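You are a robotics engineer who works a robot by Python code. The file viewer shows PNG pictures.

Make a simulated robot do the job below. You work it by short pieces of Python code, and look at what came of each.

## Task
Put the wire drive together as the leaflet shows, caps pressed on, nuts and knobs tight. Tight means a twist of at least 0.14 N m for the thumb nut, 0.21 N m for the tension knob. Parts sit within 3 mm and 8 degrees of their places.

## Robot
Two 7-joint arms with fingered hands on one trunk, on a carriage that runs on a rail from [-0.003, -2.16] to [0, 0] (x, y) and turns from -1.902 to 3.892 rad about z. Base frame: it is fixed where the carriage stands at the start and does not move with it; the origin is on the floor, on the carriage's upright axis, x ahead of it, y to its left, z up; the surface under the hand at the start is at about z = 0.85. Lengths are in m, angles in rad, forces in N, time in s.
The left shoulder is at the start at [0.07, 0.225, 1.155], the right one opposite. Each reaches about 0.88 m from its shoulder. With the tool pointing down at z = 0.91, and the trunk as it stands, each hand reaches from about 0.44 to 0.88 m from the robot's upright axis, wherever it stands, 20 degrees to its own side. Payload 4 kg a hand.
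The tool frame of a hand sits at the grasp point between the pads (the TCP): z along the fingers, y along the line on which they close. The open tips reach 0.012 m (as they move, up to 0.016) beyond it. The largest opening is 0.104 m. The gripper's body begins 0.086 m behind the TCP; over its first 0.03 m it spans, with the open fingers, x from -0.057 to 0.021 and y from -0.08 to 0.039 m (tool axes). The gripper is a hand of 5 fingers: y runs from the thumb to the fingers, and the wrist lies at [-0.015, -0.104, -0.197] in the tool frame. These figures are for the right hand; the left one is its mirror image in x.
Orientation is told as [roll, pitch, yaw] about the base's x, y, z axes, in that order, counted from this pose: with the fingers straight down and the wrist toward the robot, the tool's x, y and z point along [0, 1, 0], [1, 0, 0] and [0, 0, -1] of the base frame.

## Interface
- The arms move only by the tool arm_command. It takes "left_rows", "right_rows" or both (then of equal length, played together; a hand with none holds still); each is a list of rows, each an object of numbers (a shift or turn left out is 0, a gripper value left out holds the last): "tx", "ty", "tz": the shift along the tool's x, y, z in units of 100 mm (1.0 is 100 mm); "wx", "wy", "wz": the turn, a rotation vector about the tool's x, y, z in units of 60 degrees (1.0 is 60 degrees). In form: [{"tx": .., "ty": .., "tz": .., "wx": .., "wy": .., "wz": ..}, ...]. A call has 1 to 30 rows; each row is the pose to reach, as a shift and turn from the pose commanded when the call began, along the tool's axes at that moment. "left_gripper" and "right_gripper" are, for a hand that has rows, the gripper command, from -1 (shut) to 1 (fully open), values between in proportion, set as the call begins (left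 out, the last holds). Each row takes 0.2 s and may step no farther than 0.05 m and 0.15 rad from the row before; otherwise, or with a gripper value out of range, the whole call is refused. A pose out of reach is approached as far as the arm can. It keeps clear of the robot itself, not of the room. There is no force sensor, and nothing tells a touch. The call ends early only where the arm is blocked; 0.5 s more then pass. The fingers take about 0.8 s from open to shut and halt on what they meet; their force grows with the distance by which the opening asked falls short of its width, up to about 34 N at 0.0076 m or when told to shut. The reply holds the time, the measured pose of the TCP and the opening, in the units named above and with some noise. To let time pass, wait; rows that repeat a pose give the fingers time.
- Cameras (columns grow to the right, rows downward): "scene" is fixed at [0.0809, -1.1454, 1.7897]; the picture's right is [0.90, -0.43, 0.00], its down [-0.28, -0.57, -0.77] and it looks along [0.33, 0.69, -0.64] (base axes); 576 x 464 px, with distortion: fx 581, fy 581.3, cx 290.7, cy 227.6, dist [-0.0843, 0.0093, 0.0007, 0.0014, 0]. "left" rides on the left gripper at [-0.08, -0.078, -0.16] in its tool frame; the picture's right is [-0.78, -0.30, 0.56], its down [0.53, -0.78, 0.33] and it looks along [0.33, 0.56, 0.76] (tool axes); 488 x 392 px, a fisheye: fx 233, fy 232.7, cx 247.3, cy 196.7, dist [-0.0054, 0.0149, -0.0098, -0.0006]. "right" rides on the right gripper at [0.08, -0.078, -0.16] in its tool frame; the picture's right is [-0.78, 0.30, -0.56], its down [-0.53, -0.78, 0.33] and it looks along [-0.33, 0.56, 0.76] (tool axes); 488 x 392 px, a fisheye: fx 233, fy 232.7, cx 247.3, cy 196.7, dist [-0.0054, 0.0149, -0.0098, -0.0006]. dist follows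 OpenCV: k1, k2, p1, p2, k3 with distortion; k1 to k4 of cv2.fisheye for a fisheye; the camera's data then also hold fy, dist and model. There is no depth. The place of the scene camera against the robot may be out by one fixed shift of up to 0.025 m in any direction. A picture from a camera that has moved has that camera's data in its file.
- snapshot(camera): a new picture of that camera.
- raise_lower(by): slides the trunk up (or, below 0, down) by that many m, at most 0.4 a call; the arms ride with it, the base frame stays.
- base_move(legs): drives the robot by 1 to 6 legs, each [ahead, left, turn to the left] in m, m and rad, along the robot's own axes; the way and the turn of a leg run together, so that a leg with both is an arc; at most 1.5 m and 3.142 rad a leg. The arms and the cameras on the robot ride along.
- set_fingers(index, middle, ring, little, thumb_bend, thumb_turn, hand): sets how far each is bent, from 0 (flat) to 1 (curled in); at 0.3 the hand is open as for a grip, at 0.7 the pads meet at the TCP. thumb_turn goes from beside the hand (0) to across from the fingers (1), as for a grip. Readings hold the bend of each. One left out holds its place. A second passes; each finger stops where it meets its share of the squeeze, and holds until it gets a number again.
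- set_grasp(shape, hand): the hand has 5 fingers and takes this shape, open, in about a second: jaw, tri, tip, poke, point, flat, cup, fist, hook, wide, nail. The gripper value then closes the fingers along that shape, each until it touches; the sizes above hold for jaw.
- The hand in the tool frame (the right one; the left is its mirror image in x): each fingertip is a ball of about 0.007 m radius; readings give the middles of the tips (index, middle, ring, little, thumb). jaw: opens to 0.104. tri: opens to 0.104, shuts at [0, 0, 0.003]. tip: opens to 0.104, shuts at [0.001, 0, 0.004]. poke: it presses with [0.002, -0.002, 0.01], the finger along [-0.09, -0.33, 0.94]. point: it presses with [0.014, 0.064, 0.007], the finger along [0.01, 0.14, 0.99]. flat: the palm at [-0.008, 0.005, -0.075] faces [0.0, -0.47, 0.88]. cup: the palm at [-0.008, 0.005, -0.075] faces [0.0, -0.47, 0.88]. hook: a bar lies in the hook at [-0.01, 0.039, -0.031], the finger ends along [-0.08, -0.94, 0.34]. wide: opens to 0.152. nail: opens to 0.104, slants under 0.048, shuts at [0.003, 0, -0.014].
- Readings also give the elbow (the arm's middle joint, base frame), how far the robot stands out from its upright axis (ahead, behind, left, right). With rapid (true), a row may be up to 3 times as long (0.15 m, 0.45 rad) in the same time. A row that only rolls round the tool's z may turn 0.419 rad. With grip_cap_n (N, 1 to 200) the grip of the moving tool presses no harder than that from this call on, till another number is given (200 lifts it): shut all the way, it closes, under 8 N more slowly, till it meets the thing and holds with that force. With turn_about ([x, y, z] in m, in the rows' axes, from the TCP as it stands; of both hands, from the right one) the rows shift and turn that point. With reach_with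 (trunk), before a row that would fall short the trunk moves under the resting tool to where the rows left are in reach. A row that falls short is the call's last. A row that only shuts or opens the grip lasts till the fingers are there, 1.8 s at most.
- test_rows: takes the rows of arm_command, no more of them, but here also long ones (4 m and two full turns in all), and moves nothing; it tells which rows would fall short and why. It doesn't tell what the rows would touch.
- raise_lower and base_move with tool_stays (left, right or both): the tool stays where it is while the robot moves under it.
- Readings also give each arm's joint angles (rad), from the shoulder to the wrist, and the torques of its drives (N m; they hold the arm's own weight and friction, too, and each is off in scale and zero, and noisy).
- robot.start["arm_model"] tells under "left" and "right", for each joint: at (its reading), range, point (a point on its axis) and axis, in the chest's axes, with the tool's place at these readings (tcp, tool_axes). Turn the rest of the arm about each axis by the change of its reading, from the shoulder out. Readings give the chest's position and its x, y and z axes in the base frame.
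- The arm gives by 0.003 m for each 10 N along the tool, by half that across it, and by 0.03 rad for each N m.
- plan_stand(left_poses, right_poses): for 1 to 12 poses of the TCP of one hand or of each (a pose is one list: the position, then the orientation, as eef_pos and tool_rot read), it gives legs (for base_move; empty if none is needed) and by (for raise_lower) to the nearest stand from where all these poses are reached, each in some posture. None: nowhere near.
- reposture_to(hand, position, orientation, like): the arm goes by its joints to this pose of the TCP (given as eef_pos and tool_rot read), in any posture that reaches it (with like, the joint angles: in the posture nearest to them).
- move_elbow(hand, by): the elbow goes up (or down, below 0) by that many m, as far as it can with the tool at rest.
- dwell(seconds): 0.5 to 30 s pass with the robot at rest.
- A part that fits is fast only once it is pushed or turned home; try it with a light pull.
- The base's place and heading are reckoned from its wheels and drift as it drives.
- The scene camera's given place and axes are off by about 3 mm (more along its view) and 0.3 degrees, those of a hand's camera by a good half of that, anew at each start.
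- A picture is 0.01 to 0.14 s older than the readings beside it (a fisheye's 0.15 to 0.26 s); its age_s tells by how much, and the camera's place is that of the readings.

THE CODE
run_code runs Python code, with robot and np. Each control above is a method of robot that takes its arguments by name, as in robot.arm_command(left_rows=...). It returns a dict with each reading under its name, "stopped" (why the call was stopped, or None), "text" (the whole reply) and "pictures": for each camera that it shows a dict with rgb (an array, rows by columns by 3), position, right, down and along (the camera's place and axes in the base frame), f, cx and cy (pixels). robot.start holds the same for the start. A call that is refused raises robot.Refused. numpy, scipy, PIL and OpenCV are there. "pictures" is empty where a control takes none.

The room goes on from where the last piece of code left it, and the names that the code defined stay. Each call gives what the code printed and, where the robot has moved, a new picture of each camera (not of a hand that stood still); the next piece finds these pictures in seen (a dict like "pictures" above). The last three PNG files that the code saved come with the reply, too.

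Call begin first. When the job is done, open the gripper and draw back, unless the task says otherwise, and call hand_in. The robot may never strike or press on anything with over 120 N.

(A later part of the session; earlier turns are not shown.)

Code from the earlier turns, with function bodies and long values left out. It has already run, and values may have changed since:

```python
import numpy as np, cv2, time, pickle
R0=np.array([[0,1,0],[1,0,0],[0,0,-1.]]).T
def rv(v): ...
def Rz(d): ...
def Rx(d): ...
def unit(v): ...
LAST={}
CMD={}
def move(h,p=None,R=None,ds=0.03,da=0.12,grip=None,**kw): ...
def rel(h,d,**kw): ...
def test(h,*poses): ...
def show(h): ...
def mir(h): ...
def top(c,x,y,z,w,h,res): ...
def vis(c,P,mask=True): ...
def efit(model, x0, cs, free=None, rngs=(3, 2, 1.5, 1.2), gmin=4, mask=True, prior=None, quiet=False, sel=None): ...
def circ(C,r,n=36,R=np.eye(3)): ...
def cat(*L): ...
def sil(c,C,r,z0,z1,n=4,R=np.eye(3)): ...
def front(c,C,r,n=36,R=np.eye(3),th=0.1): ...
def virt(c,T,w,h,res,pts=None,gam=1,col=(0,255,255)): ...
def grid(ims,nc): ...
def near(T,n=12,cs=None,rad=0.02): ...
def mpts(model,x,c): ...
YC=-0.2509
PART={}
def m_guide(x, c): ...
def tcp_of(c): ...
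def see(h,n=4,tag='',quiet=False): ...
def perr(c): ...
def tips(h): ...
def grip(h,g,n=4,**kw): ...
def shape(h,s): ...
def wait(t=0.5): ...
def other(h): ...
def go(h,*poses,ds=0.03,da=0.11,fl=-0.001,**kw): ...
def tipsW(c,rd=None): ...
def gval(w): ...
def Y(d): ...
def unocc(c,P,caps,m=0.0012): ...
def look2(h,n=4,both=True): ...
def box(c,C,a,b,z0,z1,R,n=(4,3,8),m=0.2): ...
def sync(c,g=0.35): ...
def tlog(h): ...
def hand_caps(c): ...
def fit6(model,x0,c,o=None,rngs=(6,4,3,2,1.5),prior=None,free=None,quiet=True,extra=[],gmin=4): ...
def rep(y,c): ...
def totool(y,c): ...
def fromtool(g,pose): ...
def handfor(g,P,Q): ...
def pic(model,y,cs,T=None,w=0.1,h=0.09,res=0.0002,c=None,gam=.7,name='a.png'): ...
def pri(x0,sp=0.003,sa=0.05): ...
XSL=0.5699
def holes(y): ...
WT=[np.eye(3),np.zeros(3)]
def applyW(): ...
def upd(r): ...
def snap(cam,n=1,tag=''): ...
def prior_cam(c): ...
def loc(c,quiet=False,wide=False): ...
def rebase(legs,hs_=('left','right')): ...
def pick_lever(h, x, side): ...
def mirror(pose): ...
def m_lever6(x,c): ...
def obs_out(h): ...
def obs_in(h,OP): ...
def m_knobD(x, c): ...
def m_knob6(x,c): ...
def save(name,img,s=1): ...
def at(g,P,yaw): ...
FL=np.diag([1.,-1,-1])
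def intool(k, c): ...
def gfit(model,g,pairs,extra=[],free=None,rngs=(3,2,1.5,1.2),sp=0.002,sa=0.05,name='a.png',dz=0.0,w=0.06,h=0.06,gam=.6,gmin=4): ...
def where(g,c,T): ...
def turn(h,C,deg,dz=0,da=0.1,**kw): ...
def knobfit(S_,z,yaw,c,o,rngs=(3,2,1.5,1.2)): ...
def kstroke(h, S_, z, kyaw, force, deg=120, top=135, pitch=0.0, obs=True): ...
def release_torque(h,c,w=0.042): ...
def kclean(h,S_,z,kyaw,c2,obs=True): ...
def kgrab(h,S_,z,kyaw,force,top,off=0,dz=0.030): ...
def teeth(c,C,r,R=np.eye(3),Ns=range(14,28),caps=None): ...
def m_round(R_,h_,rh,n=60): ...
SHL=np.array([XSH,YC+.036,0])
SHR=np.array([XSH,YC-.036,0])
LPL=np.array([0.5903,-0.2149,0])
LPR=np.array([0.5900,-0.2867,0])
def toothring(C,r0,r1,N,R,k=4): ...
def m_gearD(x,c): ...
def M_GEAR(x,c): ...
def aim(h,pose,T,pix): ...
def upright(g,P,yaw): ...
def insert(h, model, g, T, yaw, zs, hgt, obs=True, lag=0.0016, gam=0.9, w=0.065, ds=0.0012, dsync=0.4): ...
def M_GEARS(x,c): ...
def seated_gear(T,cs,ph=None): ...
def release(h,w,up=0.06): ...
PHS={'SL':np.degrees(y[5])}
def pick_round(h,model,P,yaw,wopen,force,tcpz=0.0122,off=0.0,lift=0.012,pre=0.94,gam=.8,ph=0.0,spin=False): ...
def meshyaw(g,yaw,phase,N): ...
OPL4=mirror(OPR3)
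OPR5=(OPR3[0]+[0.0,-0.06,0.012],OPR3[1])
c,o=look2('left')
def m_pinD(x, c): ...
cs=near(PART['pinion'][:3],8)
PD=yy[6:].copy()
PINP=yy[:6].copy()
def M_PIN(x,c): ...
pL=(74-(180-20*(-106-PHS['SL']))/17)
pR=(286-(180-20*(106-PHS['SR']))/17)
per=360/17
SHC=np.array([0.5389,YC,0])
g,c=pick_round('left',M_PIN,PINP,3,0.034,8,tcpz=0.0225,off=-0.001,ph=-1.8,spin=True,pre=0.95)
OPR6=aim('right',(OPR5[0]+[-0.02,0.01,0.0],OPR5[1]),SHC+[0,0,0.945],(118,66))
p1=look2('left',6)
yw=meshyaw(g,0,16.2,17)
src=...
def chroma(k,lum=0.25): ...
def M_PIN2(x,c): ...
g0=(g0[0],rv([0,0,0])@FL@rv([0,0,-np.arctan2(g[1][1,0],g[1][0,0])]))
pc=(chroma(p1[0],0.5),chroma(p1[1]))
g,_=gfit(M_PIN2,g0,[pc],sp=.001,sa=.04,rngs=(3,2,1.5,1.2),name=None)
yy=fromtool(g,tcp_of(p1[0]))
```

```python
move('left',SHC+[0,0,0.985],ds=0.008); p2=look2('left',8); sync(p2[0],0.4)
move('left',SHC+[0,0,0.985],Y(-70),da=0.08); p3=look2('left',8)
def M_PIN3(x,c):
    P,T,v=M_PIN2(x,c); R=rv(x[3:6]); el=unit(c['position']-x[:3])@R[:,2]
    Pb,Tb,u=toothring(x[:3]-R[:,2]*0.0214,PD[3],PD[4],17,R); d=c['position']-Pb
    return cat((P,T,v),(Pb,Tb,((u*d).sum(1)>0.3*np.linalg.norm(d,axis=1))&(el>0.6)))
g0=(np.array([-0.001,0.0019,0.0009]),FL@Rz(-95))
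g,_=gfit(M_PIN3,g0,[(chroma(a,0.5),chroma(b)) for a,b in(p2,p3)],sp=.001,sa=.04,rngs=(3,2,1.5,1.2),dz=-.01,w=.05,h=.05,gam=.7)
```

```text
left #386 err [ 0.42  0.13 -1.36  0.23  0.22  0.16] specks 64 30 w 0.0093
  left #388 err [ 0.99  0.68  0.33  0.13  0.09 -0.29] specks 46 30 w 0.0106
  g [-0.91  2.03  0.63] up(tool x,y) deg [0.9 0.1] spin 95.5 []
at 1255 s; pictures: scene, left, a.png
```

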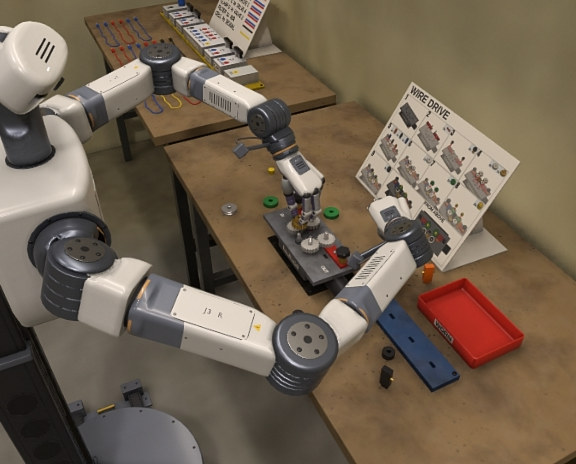

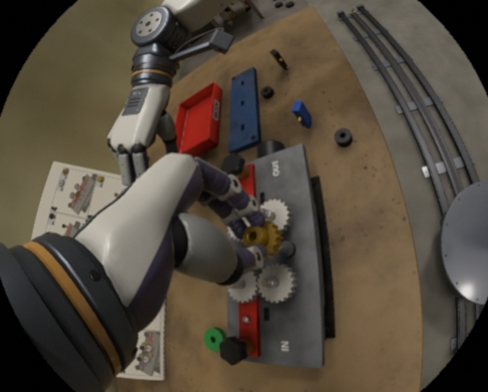

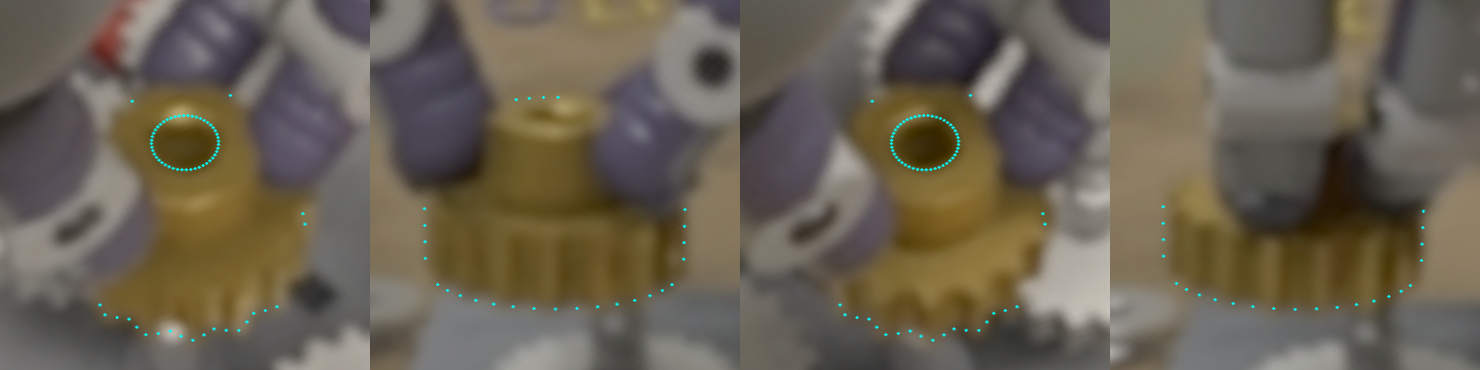

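```python
s=open('lib18.py').read().replace("w=0.065,ds=0.0012,dsync=0.4):","w=0.065,ds=0.0012,col=False):").replace("y=fit6(model,x0,c,o,prior","y=fit6(model,x0,chroma(c,.5) if col else c,chroma(o) if col else o,prior")
open('lib18.py','w').write(s); exec(s)
yw=meshyaw(g,0,16.2,17); print(yw)
move('left',SHC+[0,0,0.985],Y(yw),da=0.08); move('left',*upright(g,SHC+[0,0,0.943+.0214],yw),ds=0.006)
ok,y,c,o=insert('left',M_PIN3,g,SHC,yw,(0.940,),0.0214,col=True); sync(c,0.7)
ok,y,c,o=insert('left',M_PIN3,g,SHC,yw,(0.9378,0.933,0.927,0.9212),0.0214,col=True,gam=.7)
```

```text
0.5000963645058523
  left #390 err [ 0.42  0.93  0.15 -0.04  0.3  -0.28] specks 60 30 w 0.0097
   z 0.9400: underside 0.9402 dxy [0.59 0.33] tilt [-1.8  0.3] yaw -5.8
  left #392 err [ 0.69 -0.02 -0.31  0.04 -0.02 -0.01] specks 59 25 w 0.0097
   z 0.9378: underside 0.9368 dxy [ 1.18 -0.01] tilt [-1.6 -0.5] yaw -5.1
  left #394 err [-0.01 -0.06 -0.32  0.05 -0.01 -0.02] specks 58 27 w 0.0097
   z 0.9330: underside 0.9315 dxy [0.62 0.12] tilt [-1.  -0.7] yaw -5.0
  left #396 err [ 0.4   0.04 -0.28  0.04 -0.01 -0.03] specks 56 27 w 0.0097
   z 0.9270: underside 0.9257 dxy [0.99 0.26] tilt [-1.2 -1.1] yaw -4.9
  left #398 err [ 0.31 -0.33 -0.27  0.05 -0.03 -0.01] specks 56 30 w 0.0097
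   z 0.9212: underside 0.9202 dxy [0.92 0.13] tilt [-2.  -1.3] yaw -3.9
at 1268 s; pictures: scene, left, a.png
```

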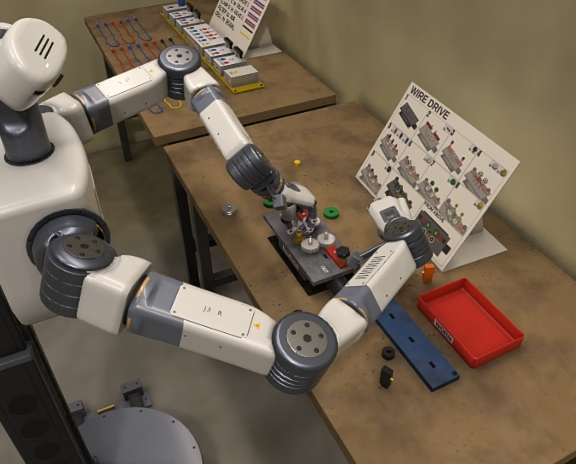

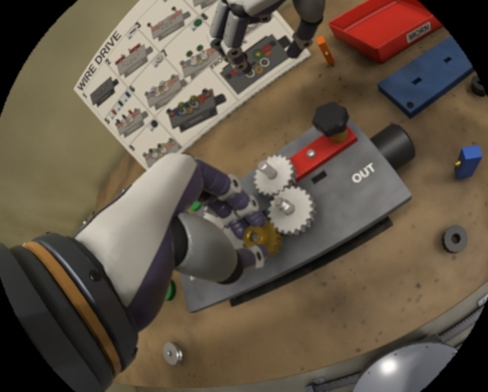

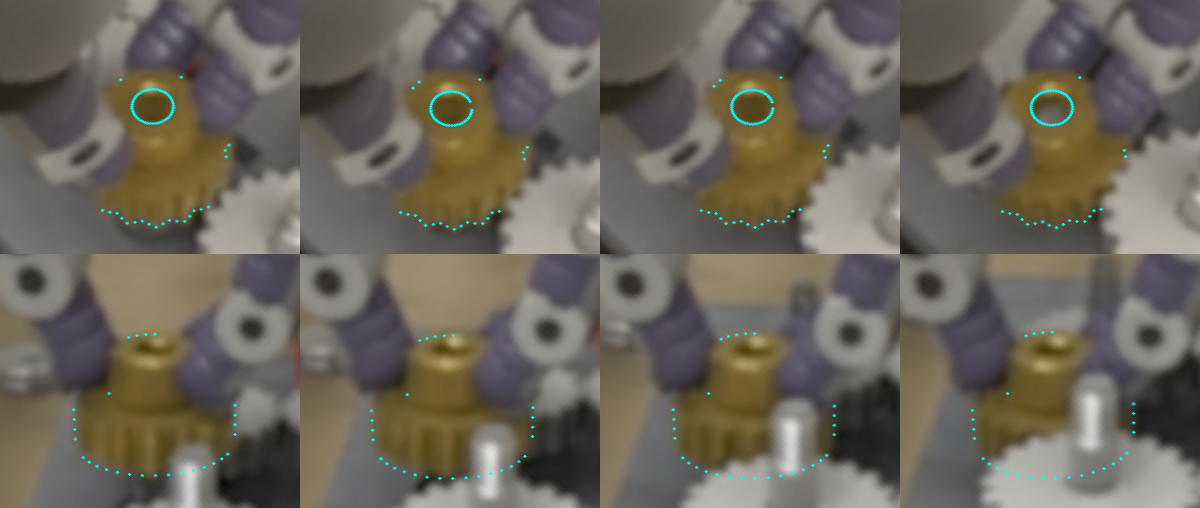

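```python
release('left',0.026); go('left',([0.58,-0.17,1.0],Y(0)))
c,o=look2('left',6); sync(c)
y=fit6(M_PIN,np.r_[SHC[:2],0.9415,0,0,np.radians(-5)],c,o,free=[0,1,2,5],rngs=(2,1.5,1.2)); print('pinion',((y[:2]-SHC[:2])*1e3).round(2),y[2],np.degrees(y[5]))
save('a.png',np.hstack([top(c,0.566,YC,0.93,0.15,0.10,0.00018),virt(o,y[:3],0.09,0.10,0.00018,mpts(M_PIN,y,o),gam=.8)]))
go('left',([0.60,0.05,1.08],R0)); obs_out('right')
p=PART['orange'][:3]; print(test('right',(p+[0,0,.1],Y(65)),(p,Y(65))).split('\n')[0], LAST['chest position'])
```

```text
left #400 err [-0.23 -0.02  0.28  0.3  -0.05  0.  ] specks 55 26 w 0.0249
pinion [ 0.38 -0.44] 0.9415455902253357 -3.2877771567891956
right hand would fall short: row 1, 2 (row 1: the arm is stretched; short by 0.008 m and 0.035 rad; no clear posture reaches the last pose from here; it does with the tool turned by [0.175, -0.489, 0.0] rad about the base axes; with reach_with the robot looks for a place from which the rows are in reach) [-0.0004, -0.244, 1.2006]
at 1281 s; pictures: scene, right, left, a.png
```

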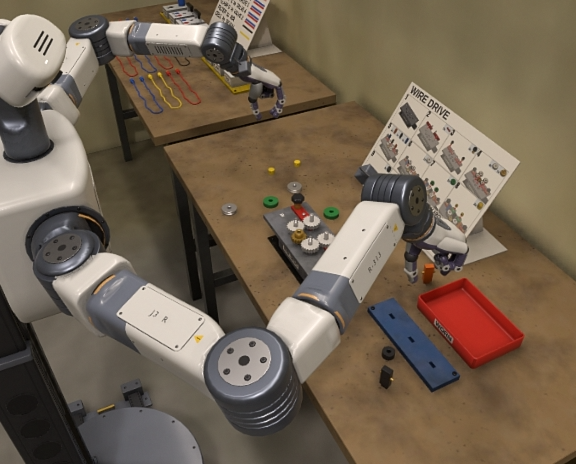

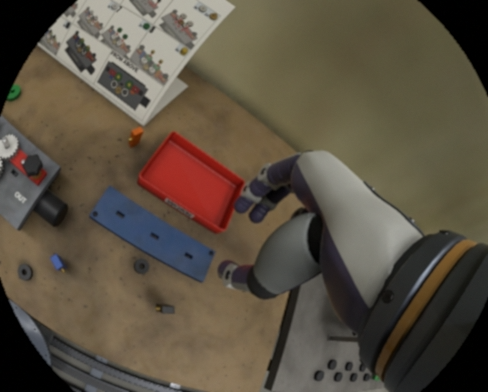

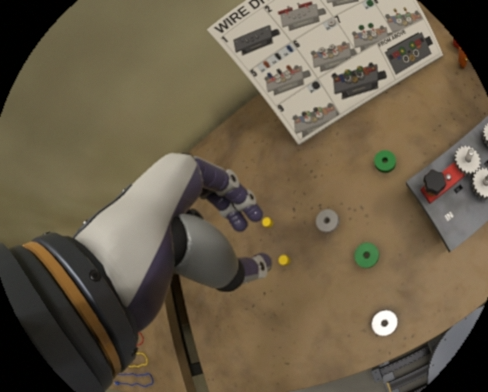

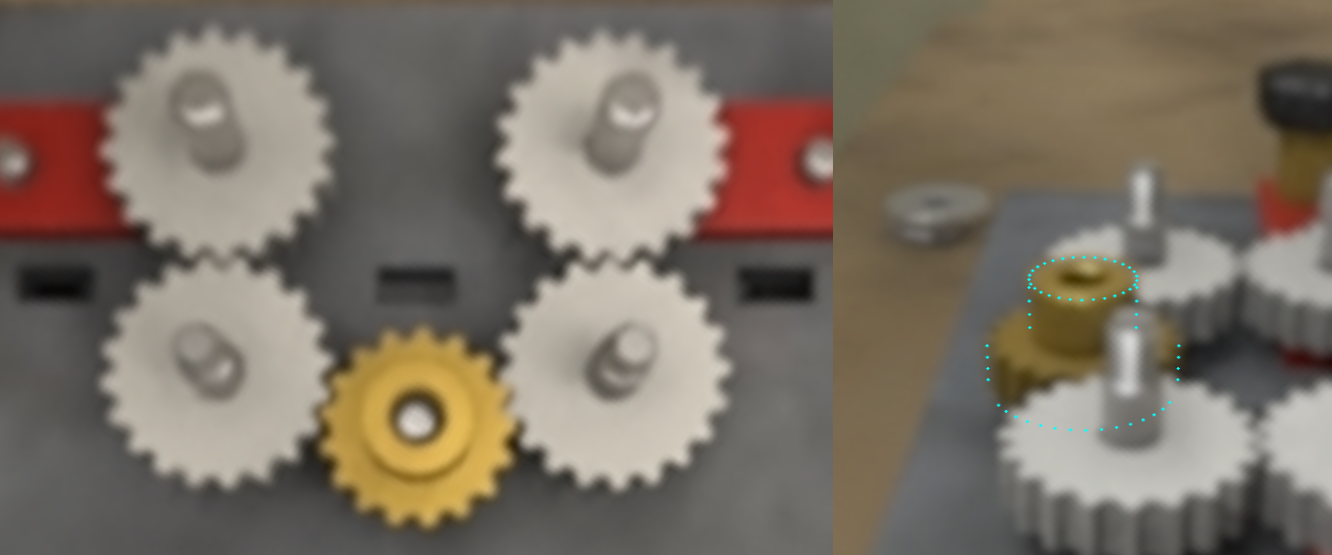

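```python
def trunk(by):
    z0=LAST['chest position'][2]; upd(robot.raise_lower(by=by)); dz=LAST['chest position'][2]-z0
    for h in CMD: CMD[h]=(CMD[h][0]+[0,0,by],CMD[h][1]); show(h)
rel('right',[0,0,0.03]); rel('left',[0,0,0.05]); trunk(-0.05)
cs=rebase([[0,0,0.244]]); WT[0]=np.eye(3); WT[1]=np.zeros(3); applyW()
x=PART['orange']; p=np.r_[x[:2],0]; yw=np.degrees(x[3])+90
print(test('right',(p+[0,0,1.0],Y(yw)),(p+[0,0,.9],Y(yw))).split('\n')[0])
grip('right',gval(0.03),n=1)
go('right',([0.72,-0.45,0.99],Y(20))); c1,_=look2('right',6,both=False); sync(c1,.5)
go('right',(p+[0,0,0.99],Y(yw))); move('right',p+[0,0,0.935],ds=0.012); c,_=look2('right',6,both=False); sync(c,.6)
y=efit(m_guide,np.r_[x[:4],.02,.0117,.043],[chroma(k,.7) for k in [c,c1]+near(x[:3],6)],[0,1,2,3,4,5],mask=False,sel=lambda k,P:unocc(k,P,hand_caps(k)) if k['id']>400 else vis(k,P),rngs=(2,1.5,1.2))
save('a.png',grid([virt(k,x[:3]-[0,0,.02],0.07,0.07,0.00012,mpts(m_guide,y,k),gam=.8) for k in(c1,c)],2))
```

```text
left pos [0.5985 0.0498 1.0799] rpy [ 0.2 -0.1  0.1] err mm [-1.5 -0.2 -0.1] deg [ 0.23 -0.11  0.11] w 0.0249 q [ 1.99  1.03 -1.74  1.76  1.37 -1.24  0.78]
right pos [ 0.6011 -0.61    1.0806] rpy [ 0.3 -0.2  0.1] err mm [1.1 0.9 0.6] deg [ 0.29 -0.17  0.12] w 0.0432 q [ 1.79  1.14 -1.48  1.67  1.36 -1.29  0.55]
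[0.0024, -0.2419, 0.24] [-0.001, -0.243, 1.1526]
  loc left #402 specks 57/60 med 0.11 shift [-0.7  0.4 -0.2] [ 0.02 -0.17  0.01]
  loc right #403 specks 53/60 med 0.11 shift [-1.1  0.4 -0.3] [-0.07 -0.13  0.01]
W 0.01 [-0.0009  0.0003  0.    ]
every row is in reach
  right #404 err [ 0.1   0.53 -1.24 -0.29 -0.06 -0.22] specks 47  w 0.0302
  right #405 err [ 0.32  0.58  0.03  0.04  0.07 -0.06] specks 39  w 0.0302
  fit [ 0.7645 -0.4414  0.9037 -0.3898  0.0197  0.0114  0.043 ] n 311 views 8 mad 0.25
at 1293 s; pictures: scene, right, left, a.png
```

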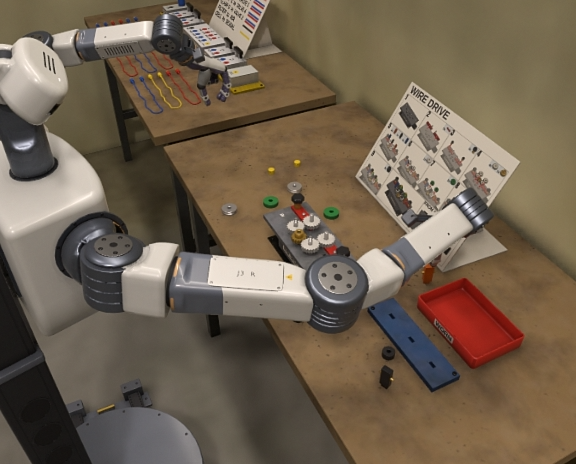

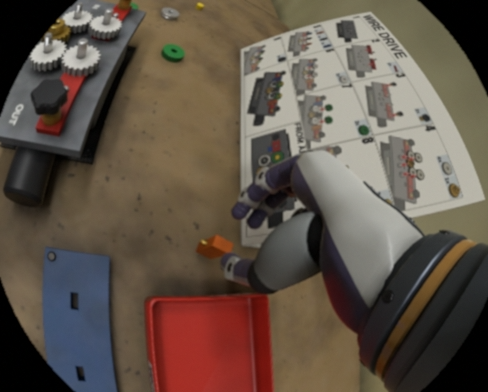

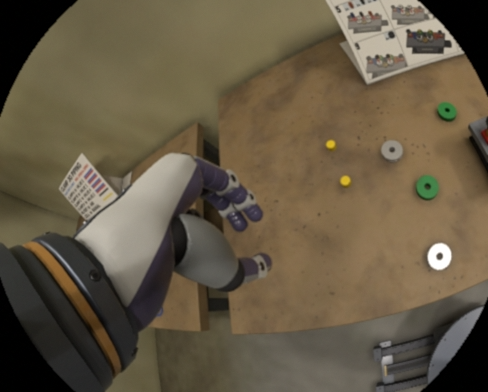

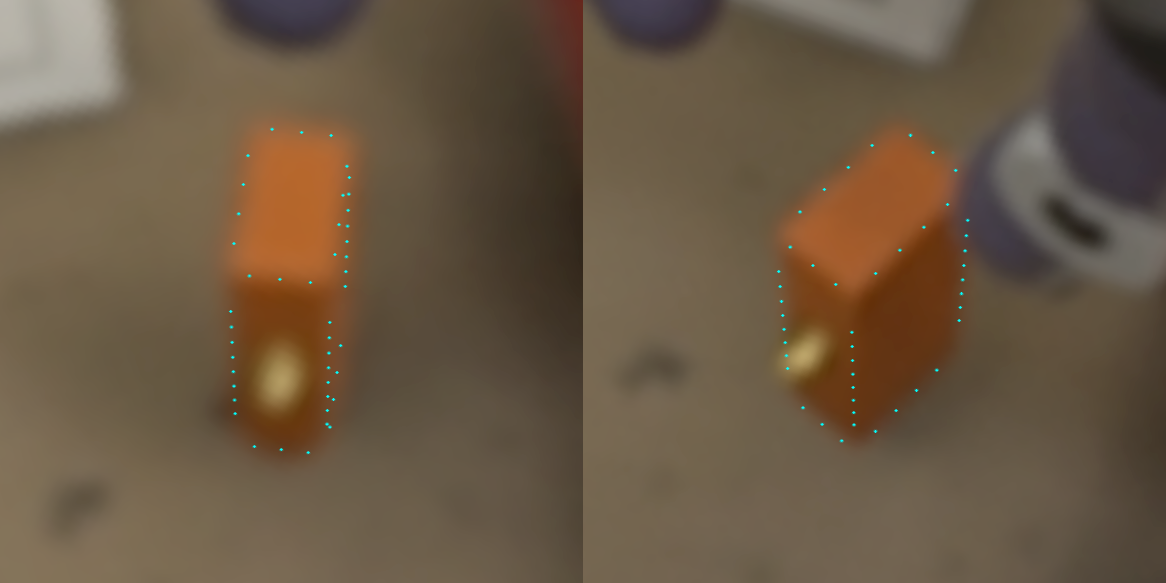

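```python
src=r'''
GH=0.0432; GT=0.0102; TABD=[0.0135,0.0055]
def M_GUIDE(x,c): # centre of the top face, rotvec; x axis = long side
    R=rv(x[3:6]); C=x[:3]; el=unit(c['position']-C)@R[:,2]
    B=box(c,C,.0197,.0116,-GH,0,R,n=(6,4,14),m=.14); T=box(c,C,TABD[0],TABD[1],-GH-GT,-GH,R,n=(4,2,3),m=.25)
    zt=(T[0]-C)@R[:,2]; zb=(B[0]-C)@R[:,2]; cp=R.T@(c['position']-C)
    return cat((B[0],B[1],B[2]&~((zb<-.014)&(zb>-.027))),(T[0],T[1],T[2]&(zt<-GH-.004)&(el<0.5)))
def pick_guide(h,y,yaw):
    Rg=Y(yaw); gp=np.r_[y[:2],0]+Rg[:,1]*0.0006
    move(h,gp+[0,0,0.92],Rg,ds=0.008); c,_=look2(h,both=False); sync(c,.5); move(h,gp+[0,0,0.9012],ds=0.004)
    grip(h,gval(0.018),n=2); grip(h,-1,n=1,grip_cap_n=6); wait(1.5); tlog(h)
    c1,_=look2(h,both=False); x0=np.r_[y[:2],0.9035,0,0,y[3]]; y1=fit6(M_GUIDE,x0,chroma(c1,.8),free=[0,1,5],rngs=(3,2,1.5)); rep(y1,c1); g=totool(y1,c1)
    rel(h,[0,0,0.012],ds=0.003); c2,_=look2(h,both=False); tlog(h)
    x0=fromtool(g,tcp_of(c2)); y2=fit6(M_GUIDE,x0,chroma(c2,.8),prior=pri(x0,.0005,.05),rngs=(3,2,1.5)); rep(y2,c2)
    save('b.png',grid([virt(k,tcp_of(k)[0]-[0,0,.012],0.06,0.06,0.00016,mpts(M_GUIDE,yy,k),gam=.7) for k,yy in((c1,y1),(c2,y2))],2))
    return g
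'''
open('lib22.py','w').write(src); exec(src)
y[3]=np.radians(-23.3)
g=pick_guide('right',y,66.7)
```

```text
right #406 err [0.01 0.43 0.12 0.09 0.07 0.18] specks 39  w 0.0302
  t 1300.1 w 7.4 [[7.9, 11.6, 4.2], [-8.3, 10.6, 4.4], [-0.2, -10.9, 3.0]]
  right #407 err [-0.16  0.19  0.61  0.05 -0.02  0.06] specks 35  w 0.0074
  part [ 0.7647 -0.4403  0.9035] up deg [ 0. -0.] yaw -15.9 in tool [ 0.1   0.36 -1.69]
  right #408 err [ 0.02  0.4  -0.04  0.04 -0.03  0.09] specks 37  w 0.0074
  t 1302.5 w 7.4 [[7.9, 11.6, 4.2], [-8.3, 10.6, 4.4], [-0.2, -10.9, 3.0]]
  part [ 0.7648 -0.4401  0.9149] up deg [0.7 2.3] yaw -19.4 in tool [ 0.17  0.39 -1.72]
at 1303 s; pictures: scene, right, b.png
```

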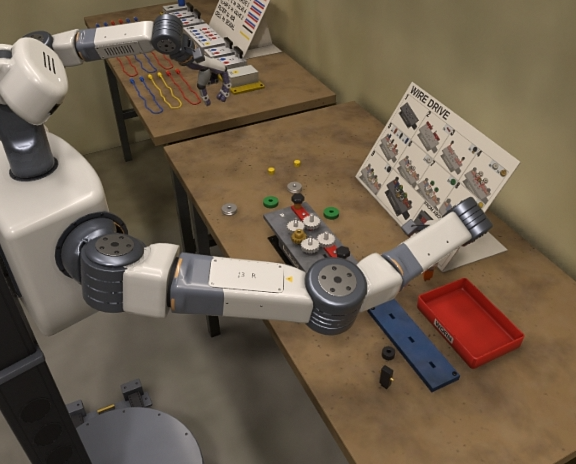

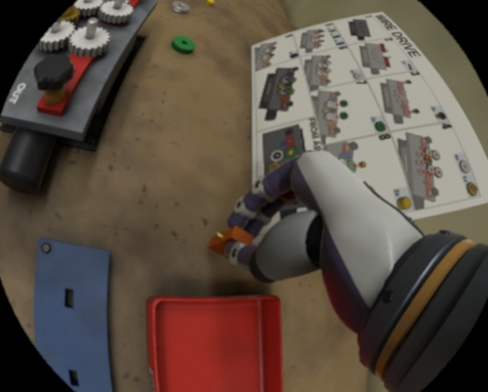

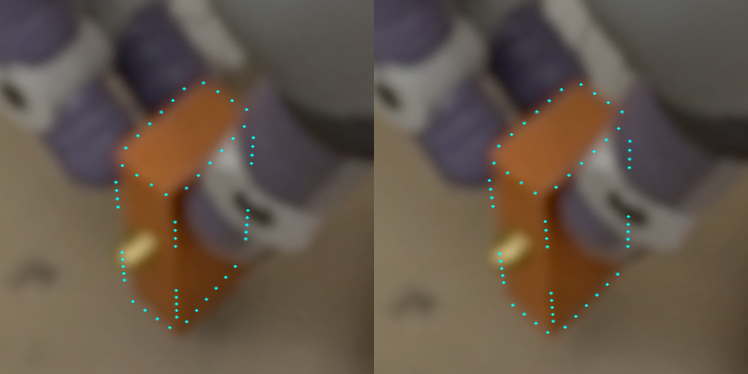

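```python
rel('right',[0,0,0.125],ds=0.012); go('right',([0.64,-0.25,1.04],Y(20)),ds=0.02,da=0.07)
cs=rebase([[0,0,-0.24]]); WT[0]=np.eye(3); WT[1]=np.zeros(3); applyW(); tlog('right')
SLR=np.array([XSL,YC-.0699,0]); SLC=np.array([XSL,YC,0]); SLL=np.array([XSL,YC+.0699,0])
go('right',(SLR+[0,0,1.03],Y(85)),ds=0.02,da=0.07); move('right',SLR+[0,0,1.012],ds=0.008)
OPL7=aim('left',(OPL4[0]+[0,-0.03,0.012],OPL4[1]),SLR+[0,0,0.955],(125,75)); print(OPL7[0]); obs_in('left',OPL7)
pa=look2('right',8); sync(pa[0],.3)
move('right',SLR+[0,0,1.012],Y(0),da=0.07); pb=look2('right',8); sync(pb[0],.5)
g0=(g[0],FL@Rz(-2+0)) if g[1][0,0]>0 else (g[0],FL@Rz(178))
g,_=gfit(M_GUIDE,g0,[(chroma(a,.7),chroma(b,.7)) for a,b in(pa,pb)],sp=.001,sa=.1,rngs=(5,3,2,1.5,1.2),dz=-.025,w=.05,h=.075,gam=.7)
```

```text
[0.0024, -0.2422, 0.003] [-0.002, -0.2428, 1.1564]
  loc left #409 specks 63/63 med 0.09 shift [ 0.3  0.2 -0.4] [ 0.   -0.03 -0.03]
  loc right #410 specks 73/76 med 0.09 shift [-0.7 -0.3  0.7] [ 0.05  0.04 -0.01]
W -0.02 [-0.0002  0.0001  0.    ]
  t 1310.5 w 5.5 [[9.4, 12.1, 4.1], [-8.3, 10.6, 4.4], [0.3, -11.5, 3.9]]
[ 0.7172 -0.2259  0.9742]
  right #411 err [-0.57  0.2  -0.03  0.05  0.01  0.01] specks 43 28 w 0.0068
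  right #413 err [ 0.31  0.53  0.15  0.07  0.02 -0.02] specks 77 25 w 0.0068
  g [ 0.43  0.13 -1.64] up(tool x,y) deg [1.1 0.1] spin -177.8 []
at 1327 s; pictures: scene, right, left, a.png
```

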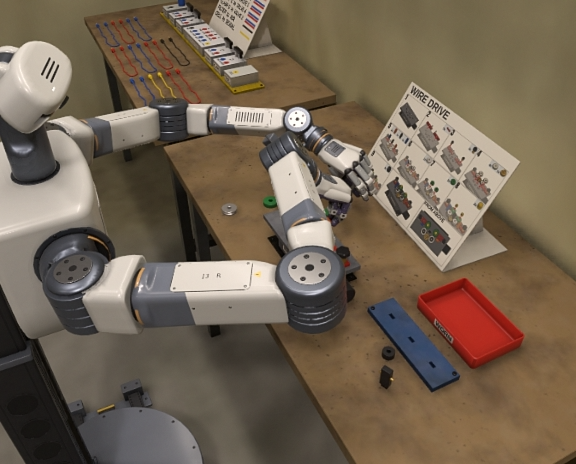

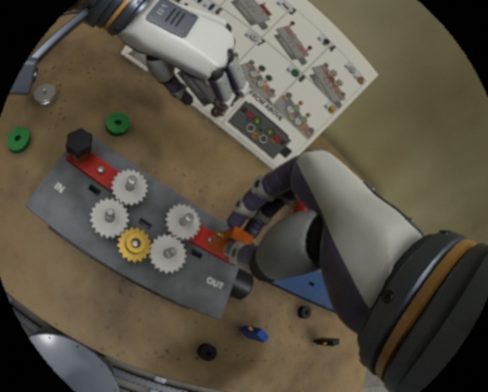

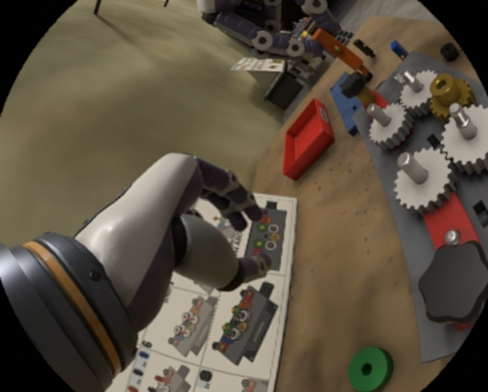

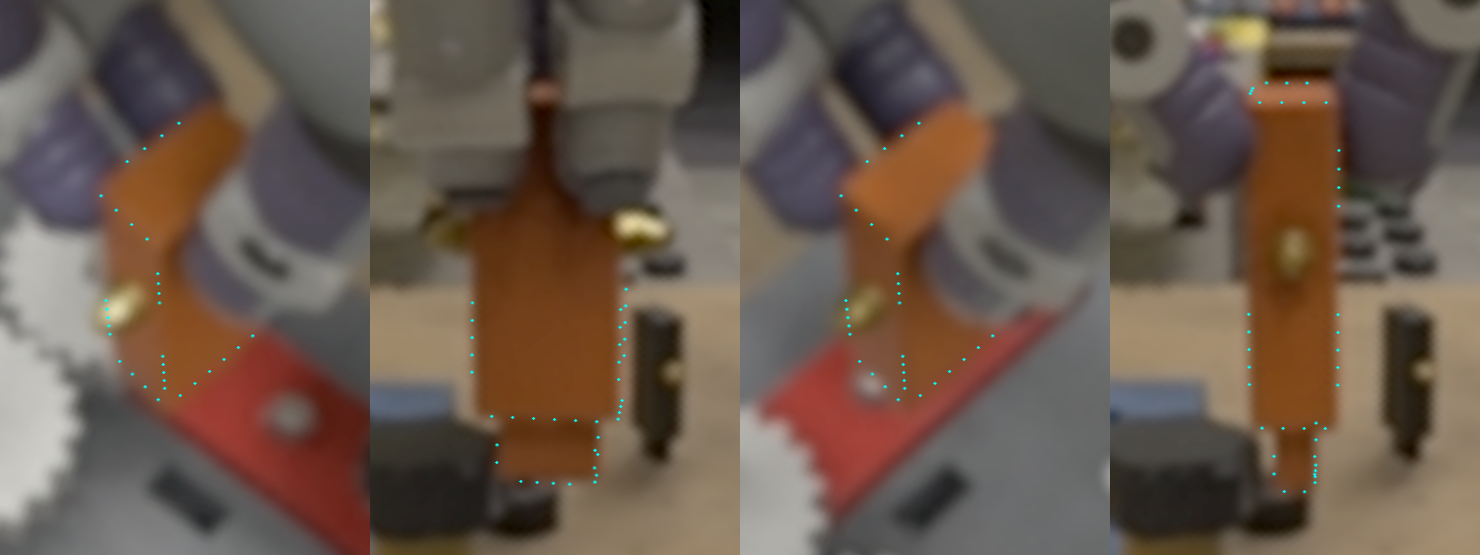

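```python
def sqyaw(g):
    Q=Y(0)@g[1]; a=np.degrees(np.arctan2(Q[1,0],Q[0,0])); return -((a-90+90)%180-90)
HG=GH+GT
yw=sqyaw(g); print(yw)
move('right',*upright(g,SLR+[0,0,0.922+HG],yw),ds=0.006,da=0.02)
ok,y,c,o=insert('right',M_GUIDE,g,SLR,yw,(0.9165,),HG,col=True); sync(c,0.7)
ok,y,c,o=insert('right',M_GUIDE,g,SLR,yw,(0.914,0.909,0.905,0.9015),HG,col=True,gam=.7,w=.08)
```

```text
2.2113337276032325
  right #415 err [-0.46 -0.59 -0.15  0.11 -0.06 -0.1 ] specks 76 27 w 0.0071
   z 0.9165: underside 0.9162 dxy [-1.68 -0.63] tilt [1.7 0. ] yaw -90.6
  right #417 err [-0.07  0.38  0.07  0.11 -0.04 -0.1 ] specks 73 29 w 0.0071
   z 0.9140: underside 0.9142 dxy [-1.57  0.42] tilt [ 1.9 -0. ] yaw -91.1
  right #419 err [ 0.29  0.23 -0.73  0.1  -0.02 -0.12] specks 73 25 w 0.0071
   z 0.9090: underside 0.9080 dxy [-0.24 -0.03] tilt [ 1.  -0.1] yaw -89.5
  right #421 err [ 0.15  0.29 -0.29  0.1  -0.04 -0.11] specks 72 26 w 0.0051
   z 0.9050: underside 0.9042 dxy [-0.08 -0.39] tilt [0.5 0.3] yaw -88.2
  right #423 err [ 0.06  0.48  0.91  0.11 -0.05 -0.11] specks 71 30 w 0.0061
   z 0.9015: underside 0.9023 dxy [ 0.   -0.31] tilt [0.2 0.7] yaw -89.4
at 1337 s; pictures: scene, right, a.png
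```

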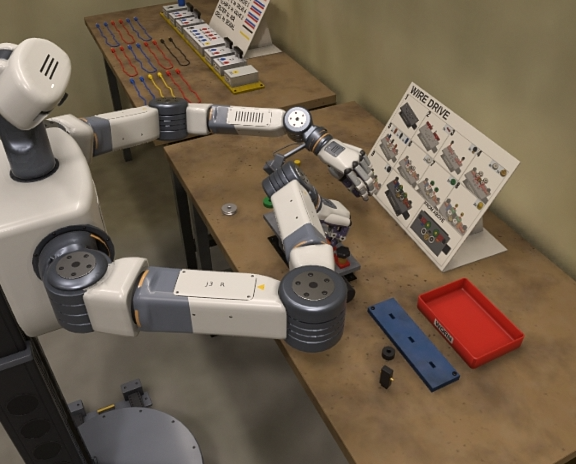

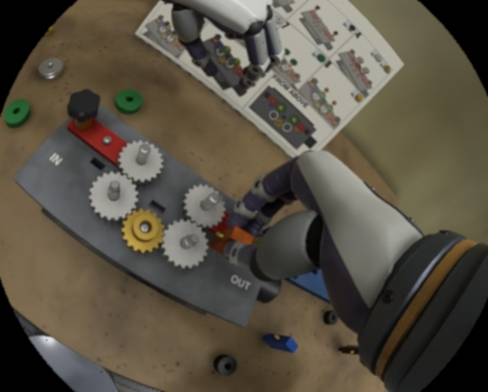

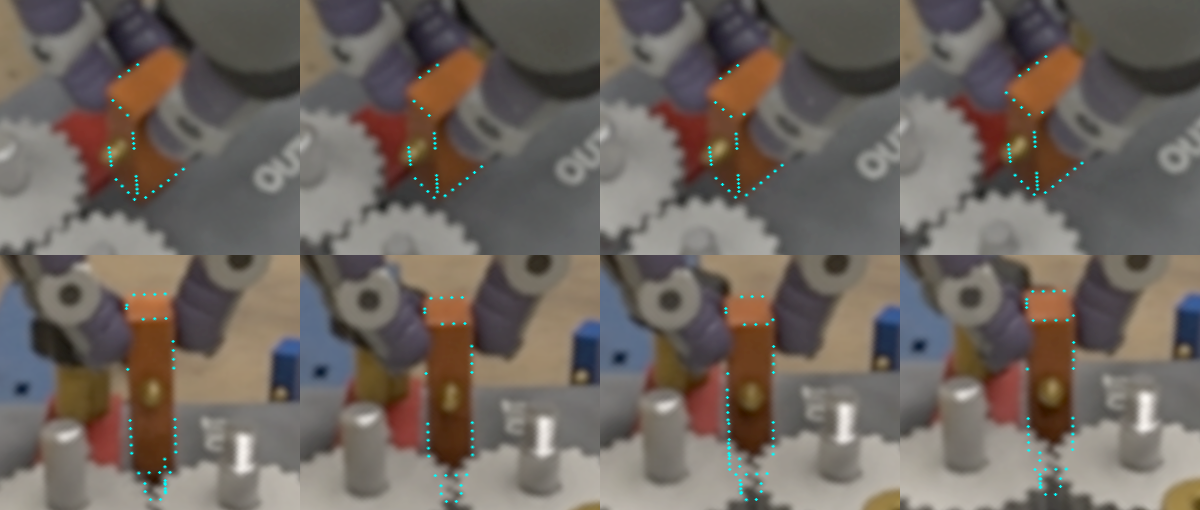

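```python
def guidefit(T,c,o,z=0.9553,free=(0,1,2,3,4,5)):
    x0=np.r_[T[:2],z,0,0,np.pi/2]
    def m(x,k):
        P,Tn,v=M_GUIDE(x,k); return P,Tn,v&((P[:,2]>0.934)|(unit(k['position']-x[:3])[2]>.6))&(P[:,2]>0.912)
    y=fit6(m,x0,chroma(c,.7),chroma(o,.7),free=list(free),prior=pri(x0,.002,.03),rngs=(3,2,1.5,1.2)); Q=rv(y[3:])
    print('  guide top dxy',((y[:2]-T[:2])*1e3).round(2),'z %.4f'%y[2],'tilt',np.degrees(Q[:2,2]).round(1),'yaw %.1f'%np.degrees(np.arctan2(Q[1,0],Q[0,0]))); return y,m
release('right',0.018,up=0.035)
c,o=look2('right',6); y,m=guidefit(SLR,c,o)
ims=[virt(o,SLR+[0,0,.94],0.05,0.06,0.00014,mpts(m,y,o),gam=.7)]
shape('right','tip'); grip('right',-1,n=1,grip_cap_n=10); wait(1); tlog('right')
c,o=look2('right',6); sync(c,.5)
ims.append(virt(o,CMD['right'][0],0.05,0.06,0.00014,tipsW(c)[[0,4]],gam=.7)); save('a.png',grid(ims,2))
```

```text
right #425 err [-0.06  0.25 -0.37  0.11  0.02 -0.11] specks 79 28 w 0.0187
  guide top dxy [0.24 0.  ] z 0.9554 tilt [-0.4  0.3] yaw 91.7
  t 1347.1 w 0.0 [[1.7, 2.0, 4.5], [-8.2, -3.4, -53.4], [-0.6, -8.3, 2.9]]
  right #427 err [-0.11  0.19 -0.47  0.12  0.   -0.11] specks 81 26 w 0.0
at 1348 s; pictures: scene, right, a.png
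```

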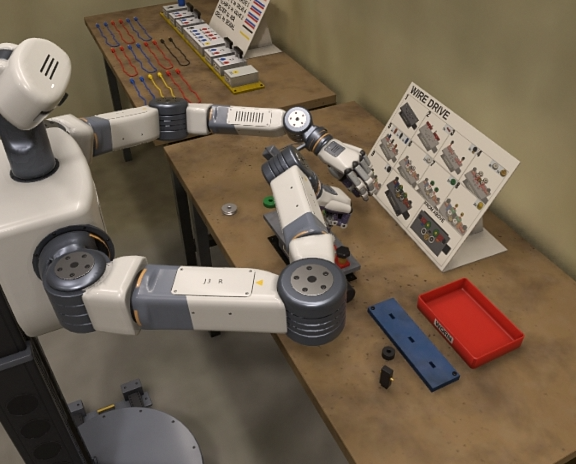

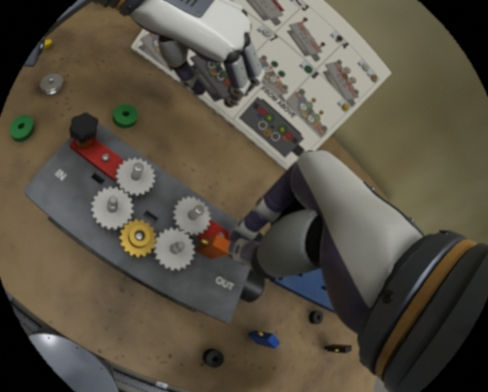

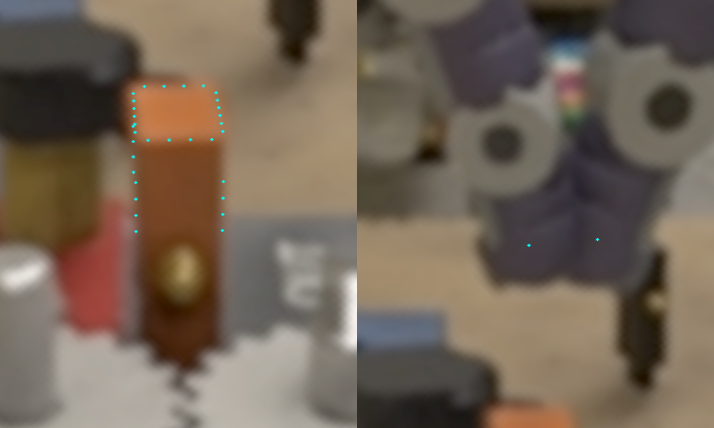

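```python
rel('right',[0,0,0.01]); shape('right','poke'); print((tips('right')*1e3).round(1).tolist())
def press(h,T,ztop,depth,yaw=0,steps=None,obs=True):
    R=Y(yaw); tp_=R@(np.array([0.002,-0.002,0.0115])*mir(h))
    move(h,T+[0,0,ztop+0.006]-tp_,R,ds=0.006); c,o=look2(h,3,both=obs); sync(c,.6); e0=perr(c)*.4; ims=[]
    for d in (steps or [0,depth/2,depth]):
        move(h,T+[0,0,ztop-d]-tp_,R,ds=0.001); wait(0.6); c=see(h,3,quiet=True); e=perr(c); t=tipsW(c)[0]
        print('   cmd depth %.1f: hand err'%(d*1e3),e[:3].round(2),'force~%.0f N'%((e[2]-e0[2])/0.3),'tip',((t-T)*1e3-[0,0,ztop*1e3]).round(1),(tips(h)[0]*1e3).round(1))
        if obs: o=see(other(h),3,quiet=True); ims.append(virt(o,T+[0,0,ztop],0.05,0.05,0.00016,gam=.7))
    if obs: save('b.png',grid(ims,len(ims)))
    move(h,T+[0,0,ztop+0.01]-tp_,R,ds=0.003); rel(h,[0,0,0.025],ds=0.01)
press('right',SLR,0.9554,0.004)
c,o=look2('right',6); y,m=guidefit(SLR,c,o)
```

```text
[[2.0, 4.2, 4.1], [-9.8, -3.8, -45.1], [-25.5, -8.1, -51.0], [-37.7, -9.3, -56.2], [12.5, -0.2, -38.5]]
  right #429 err [ 0.13 -0.28 -0.03 -0.25  0.02  0.24] specks 80 28 w 0.0
   cmd depth 0.0: hand err [ 0.15 -0.28  0.38] force~1 N tip [2.4 0.2 9.9] [2.5 0.3 2. ]
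   cmd depth 2.0: hand err [ 0.2  -0.31  0.44] force~1 N tip [0.5 0.6 7.9] [ 2.9 -1.7  2. ]
   cmd depth 4.0: hand err [-0.17  0.08  2.29] force~8 N tip [ 4.2 -0.5  7.1] [1.4 2.4 2.7]
  right #437 err [ 0.19  0.75  0.27 -0.27 -0.02  0.24] specks 80 28 w 0.0
  guide top dxy [-0.29 -0.47] z 0.9554 tilt [-0.4  0.1] yaw 90.0
at 1360 s; pictures: scene, right, b.png
```

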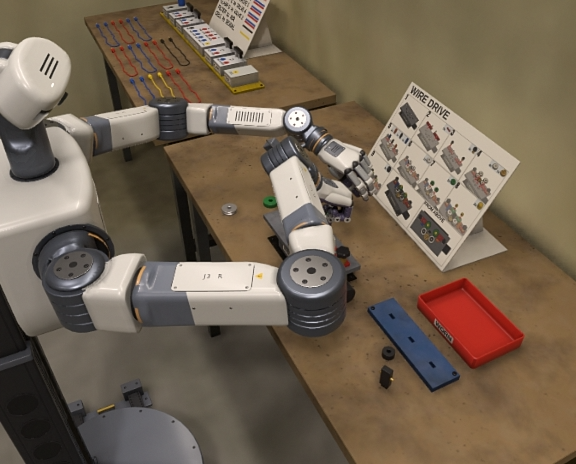

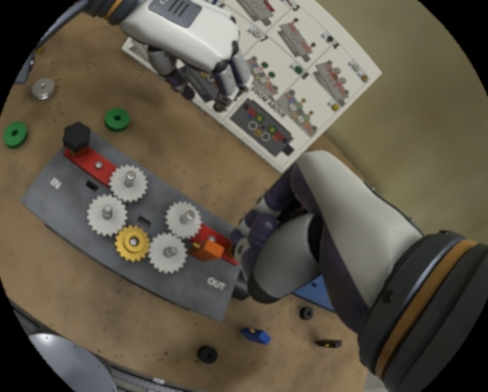

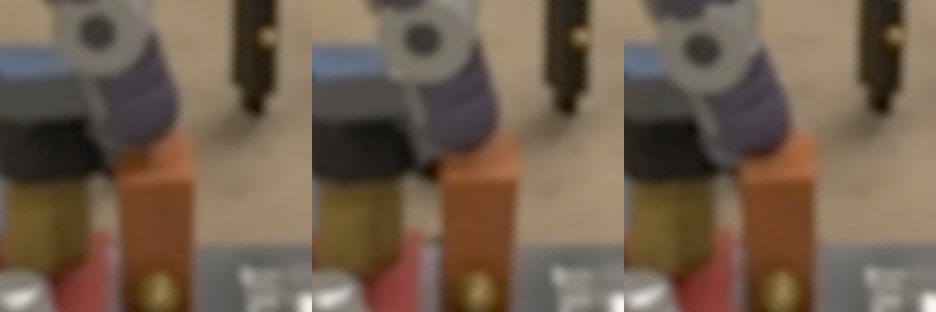

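```python
def fetch_guide(n):
    x=PART[n]; p=np.r_[x[:2],0]; yw=(np.degrees(x[3])+180)%180-90
    go('right',(p+[0,0,1.0],Y(yw))); move('right',p+[0,0,0.94],ds=0.012); c,_=look2('right',6,both=False); sync(c,.6)
    y=efit(m_guide,np.r_[x[:4],.0197,.0116,.043],[chroma(k,.8) for k in [c]+near(x[:3],6)],[0,1,3],mask=False,sel=lambda k,P:unocc(k,P,hand_caps(k)) if k['id']>400 else vis(k,P),rngs=(2,1.5,1.2))
    assert np.linalg.norm(y[:2]-x[:2])<0.001
    return pick_guide('right',y,(np.degrees(y[3])+180)%180-90)
rel('right',[0,0,0.03]); shape('right','tri'); grip('right',gval(0.03),n=1)
go('right',([0.56,-0.50,1.03],Y(10)))
g=fetch_guide('black')
rel('right',[0,0,0.125],ds=0.012)
OPL8=(OPL7[0]+[0,0.05,0.0],OPL7[1]); go('left',OPL8)
go('right',(SLC+[0,0,1.04],Y(85)),ds=0.02,da=0.07); move('right',SLC+[0,0,1.012],ds=0.008)
pa=look2('right',8); sync(pa[0],.3)
move('right',SLC+[0,0,1.012],Y(0),da=0.07); pb=look2('right',8); sync(pb[0],.5)
g0=(g[0],FL@Rz(0)) if g[1][0,0]>0 else (g[0],FL@Rz(180))
g,_=gfit(M_GUIDE,g0,[pa,pb],sp=.001,sa=.1,rngs=(5,3,2,1.5,1.2),dz=-.025,w=.05,h=.075,gam=.55,gmin=2.5)
```

```text
right #439 err [-0.5  -0.74  0.84  0.04 -0.03 -0.17] specks 48  w 0.0287
  fit [ 0.5273 -0.6344  0.9033 -1.1513  0.0197  0.0116  0.043 ] n 280 views 7 mad 0.24
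  right #440 err [ 0.24 -0.62  0.52 -0.04 -0.02 -0.01] specks 46  w 0.0287
  t 1376.1 w 8.1 [[9.2, 6.8, 3.8], [-8.9, 8.1, 3.7], [0.0, -16.2, 2.9]]
  right #441 err [ 0.01 -0.42 -0.19  0.01 -0.03 -0.  ] specks 46  w 0.0081
  part [ 0.5258 -0.6355  0.9035] up deg [ 0. -0.] yaw -77.3 in tool [-0.06 -2.21 -2.5 ]
  right #442 err [ 0.24  0.08  0.31  0.02 -0.02  0.  ] specks 47  w 0.0081
  t 1378.4 w 8.1 [[9.2, 6.8, 3.8], [-8.9, 8.1, 3.7], [0.0, -16.2, 2.9]]
  part [ 0.526  -0.6349  0.9159] up deg [0.4 0.2] yaw -76.9 in tool [-0.01 -2.19 -2.43]
  right #443 err [-0.49  0.67 -0.96  0.16  0.08 -0.01] specks 39 27 w 0.0078
  right #445 err [-0.93 -0.43 -0.49  0.05 -0.04  0.24] specks 68 27 w 0.0083
  g [ 0.56 -3.47 -2.8 ] up(tool x,y) deg [ 0.3 -0.6] spin -179.7 []
at 1394 s; pictures: scene, right, left, b.png, a.png
```

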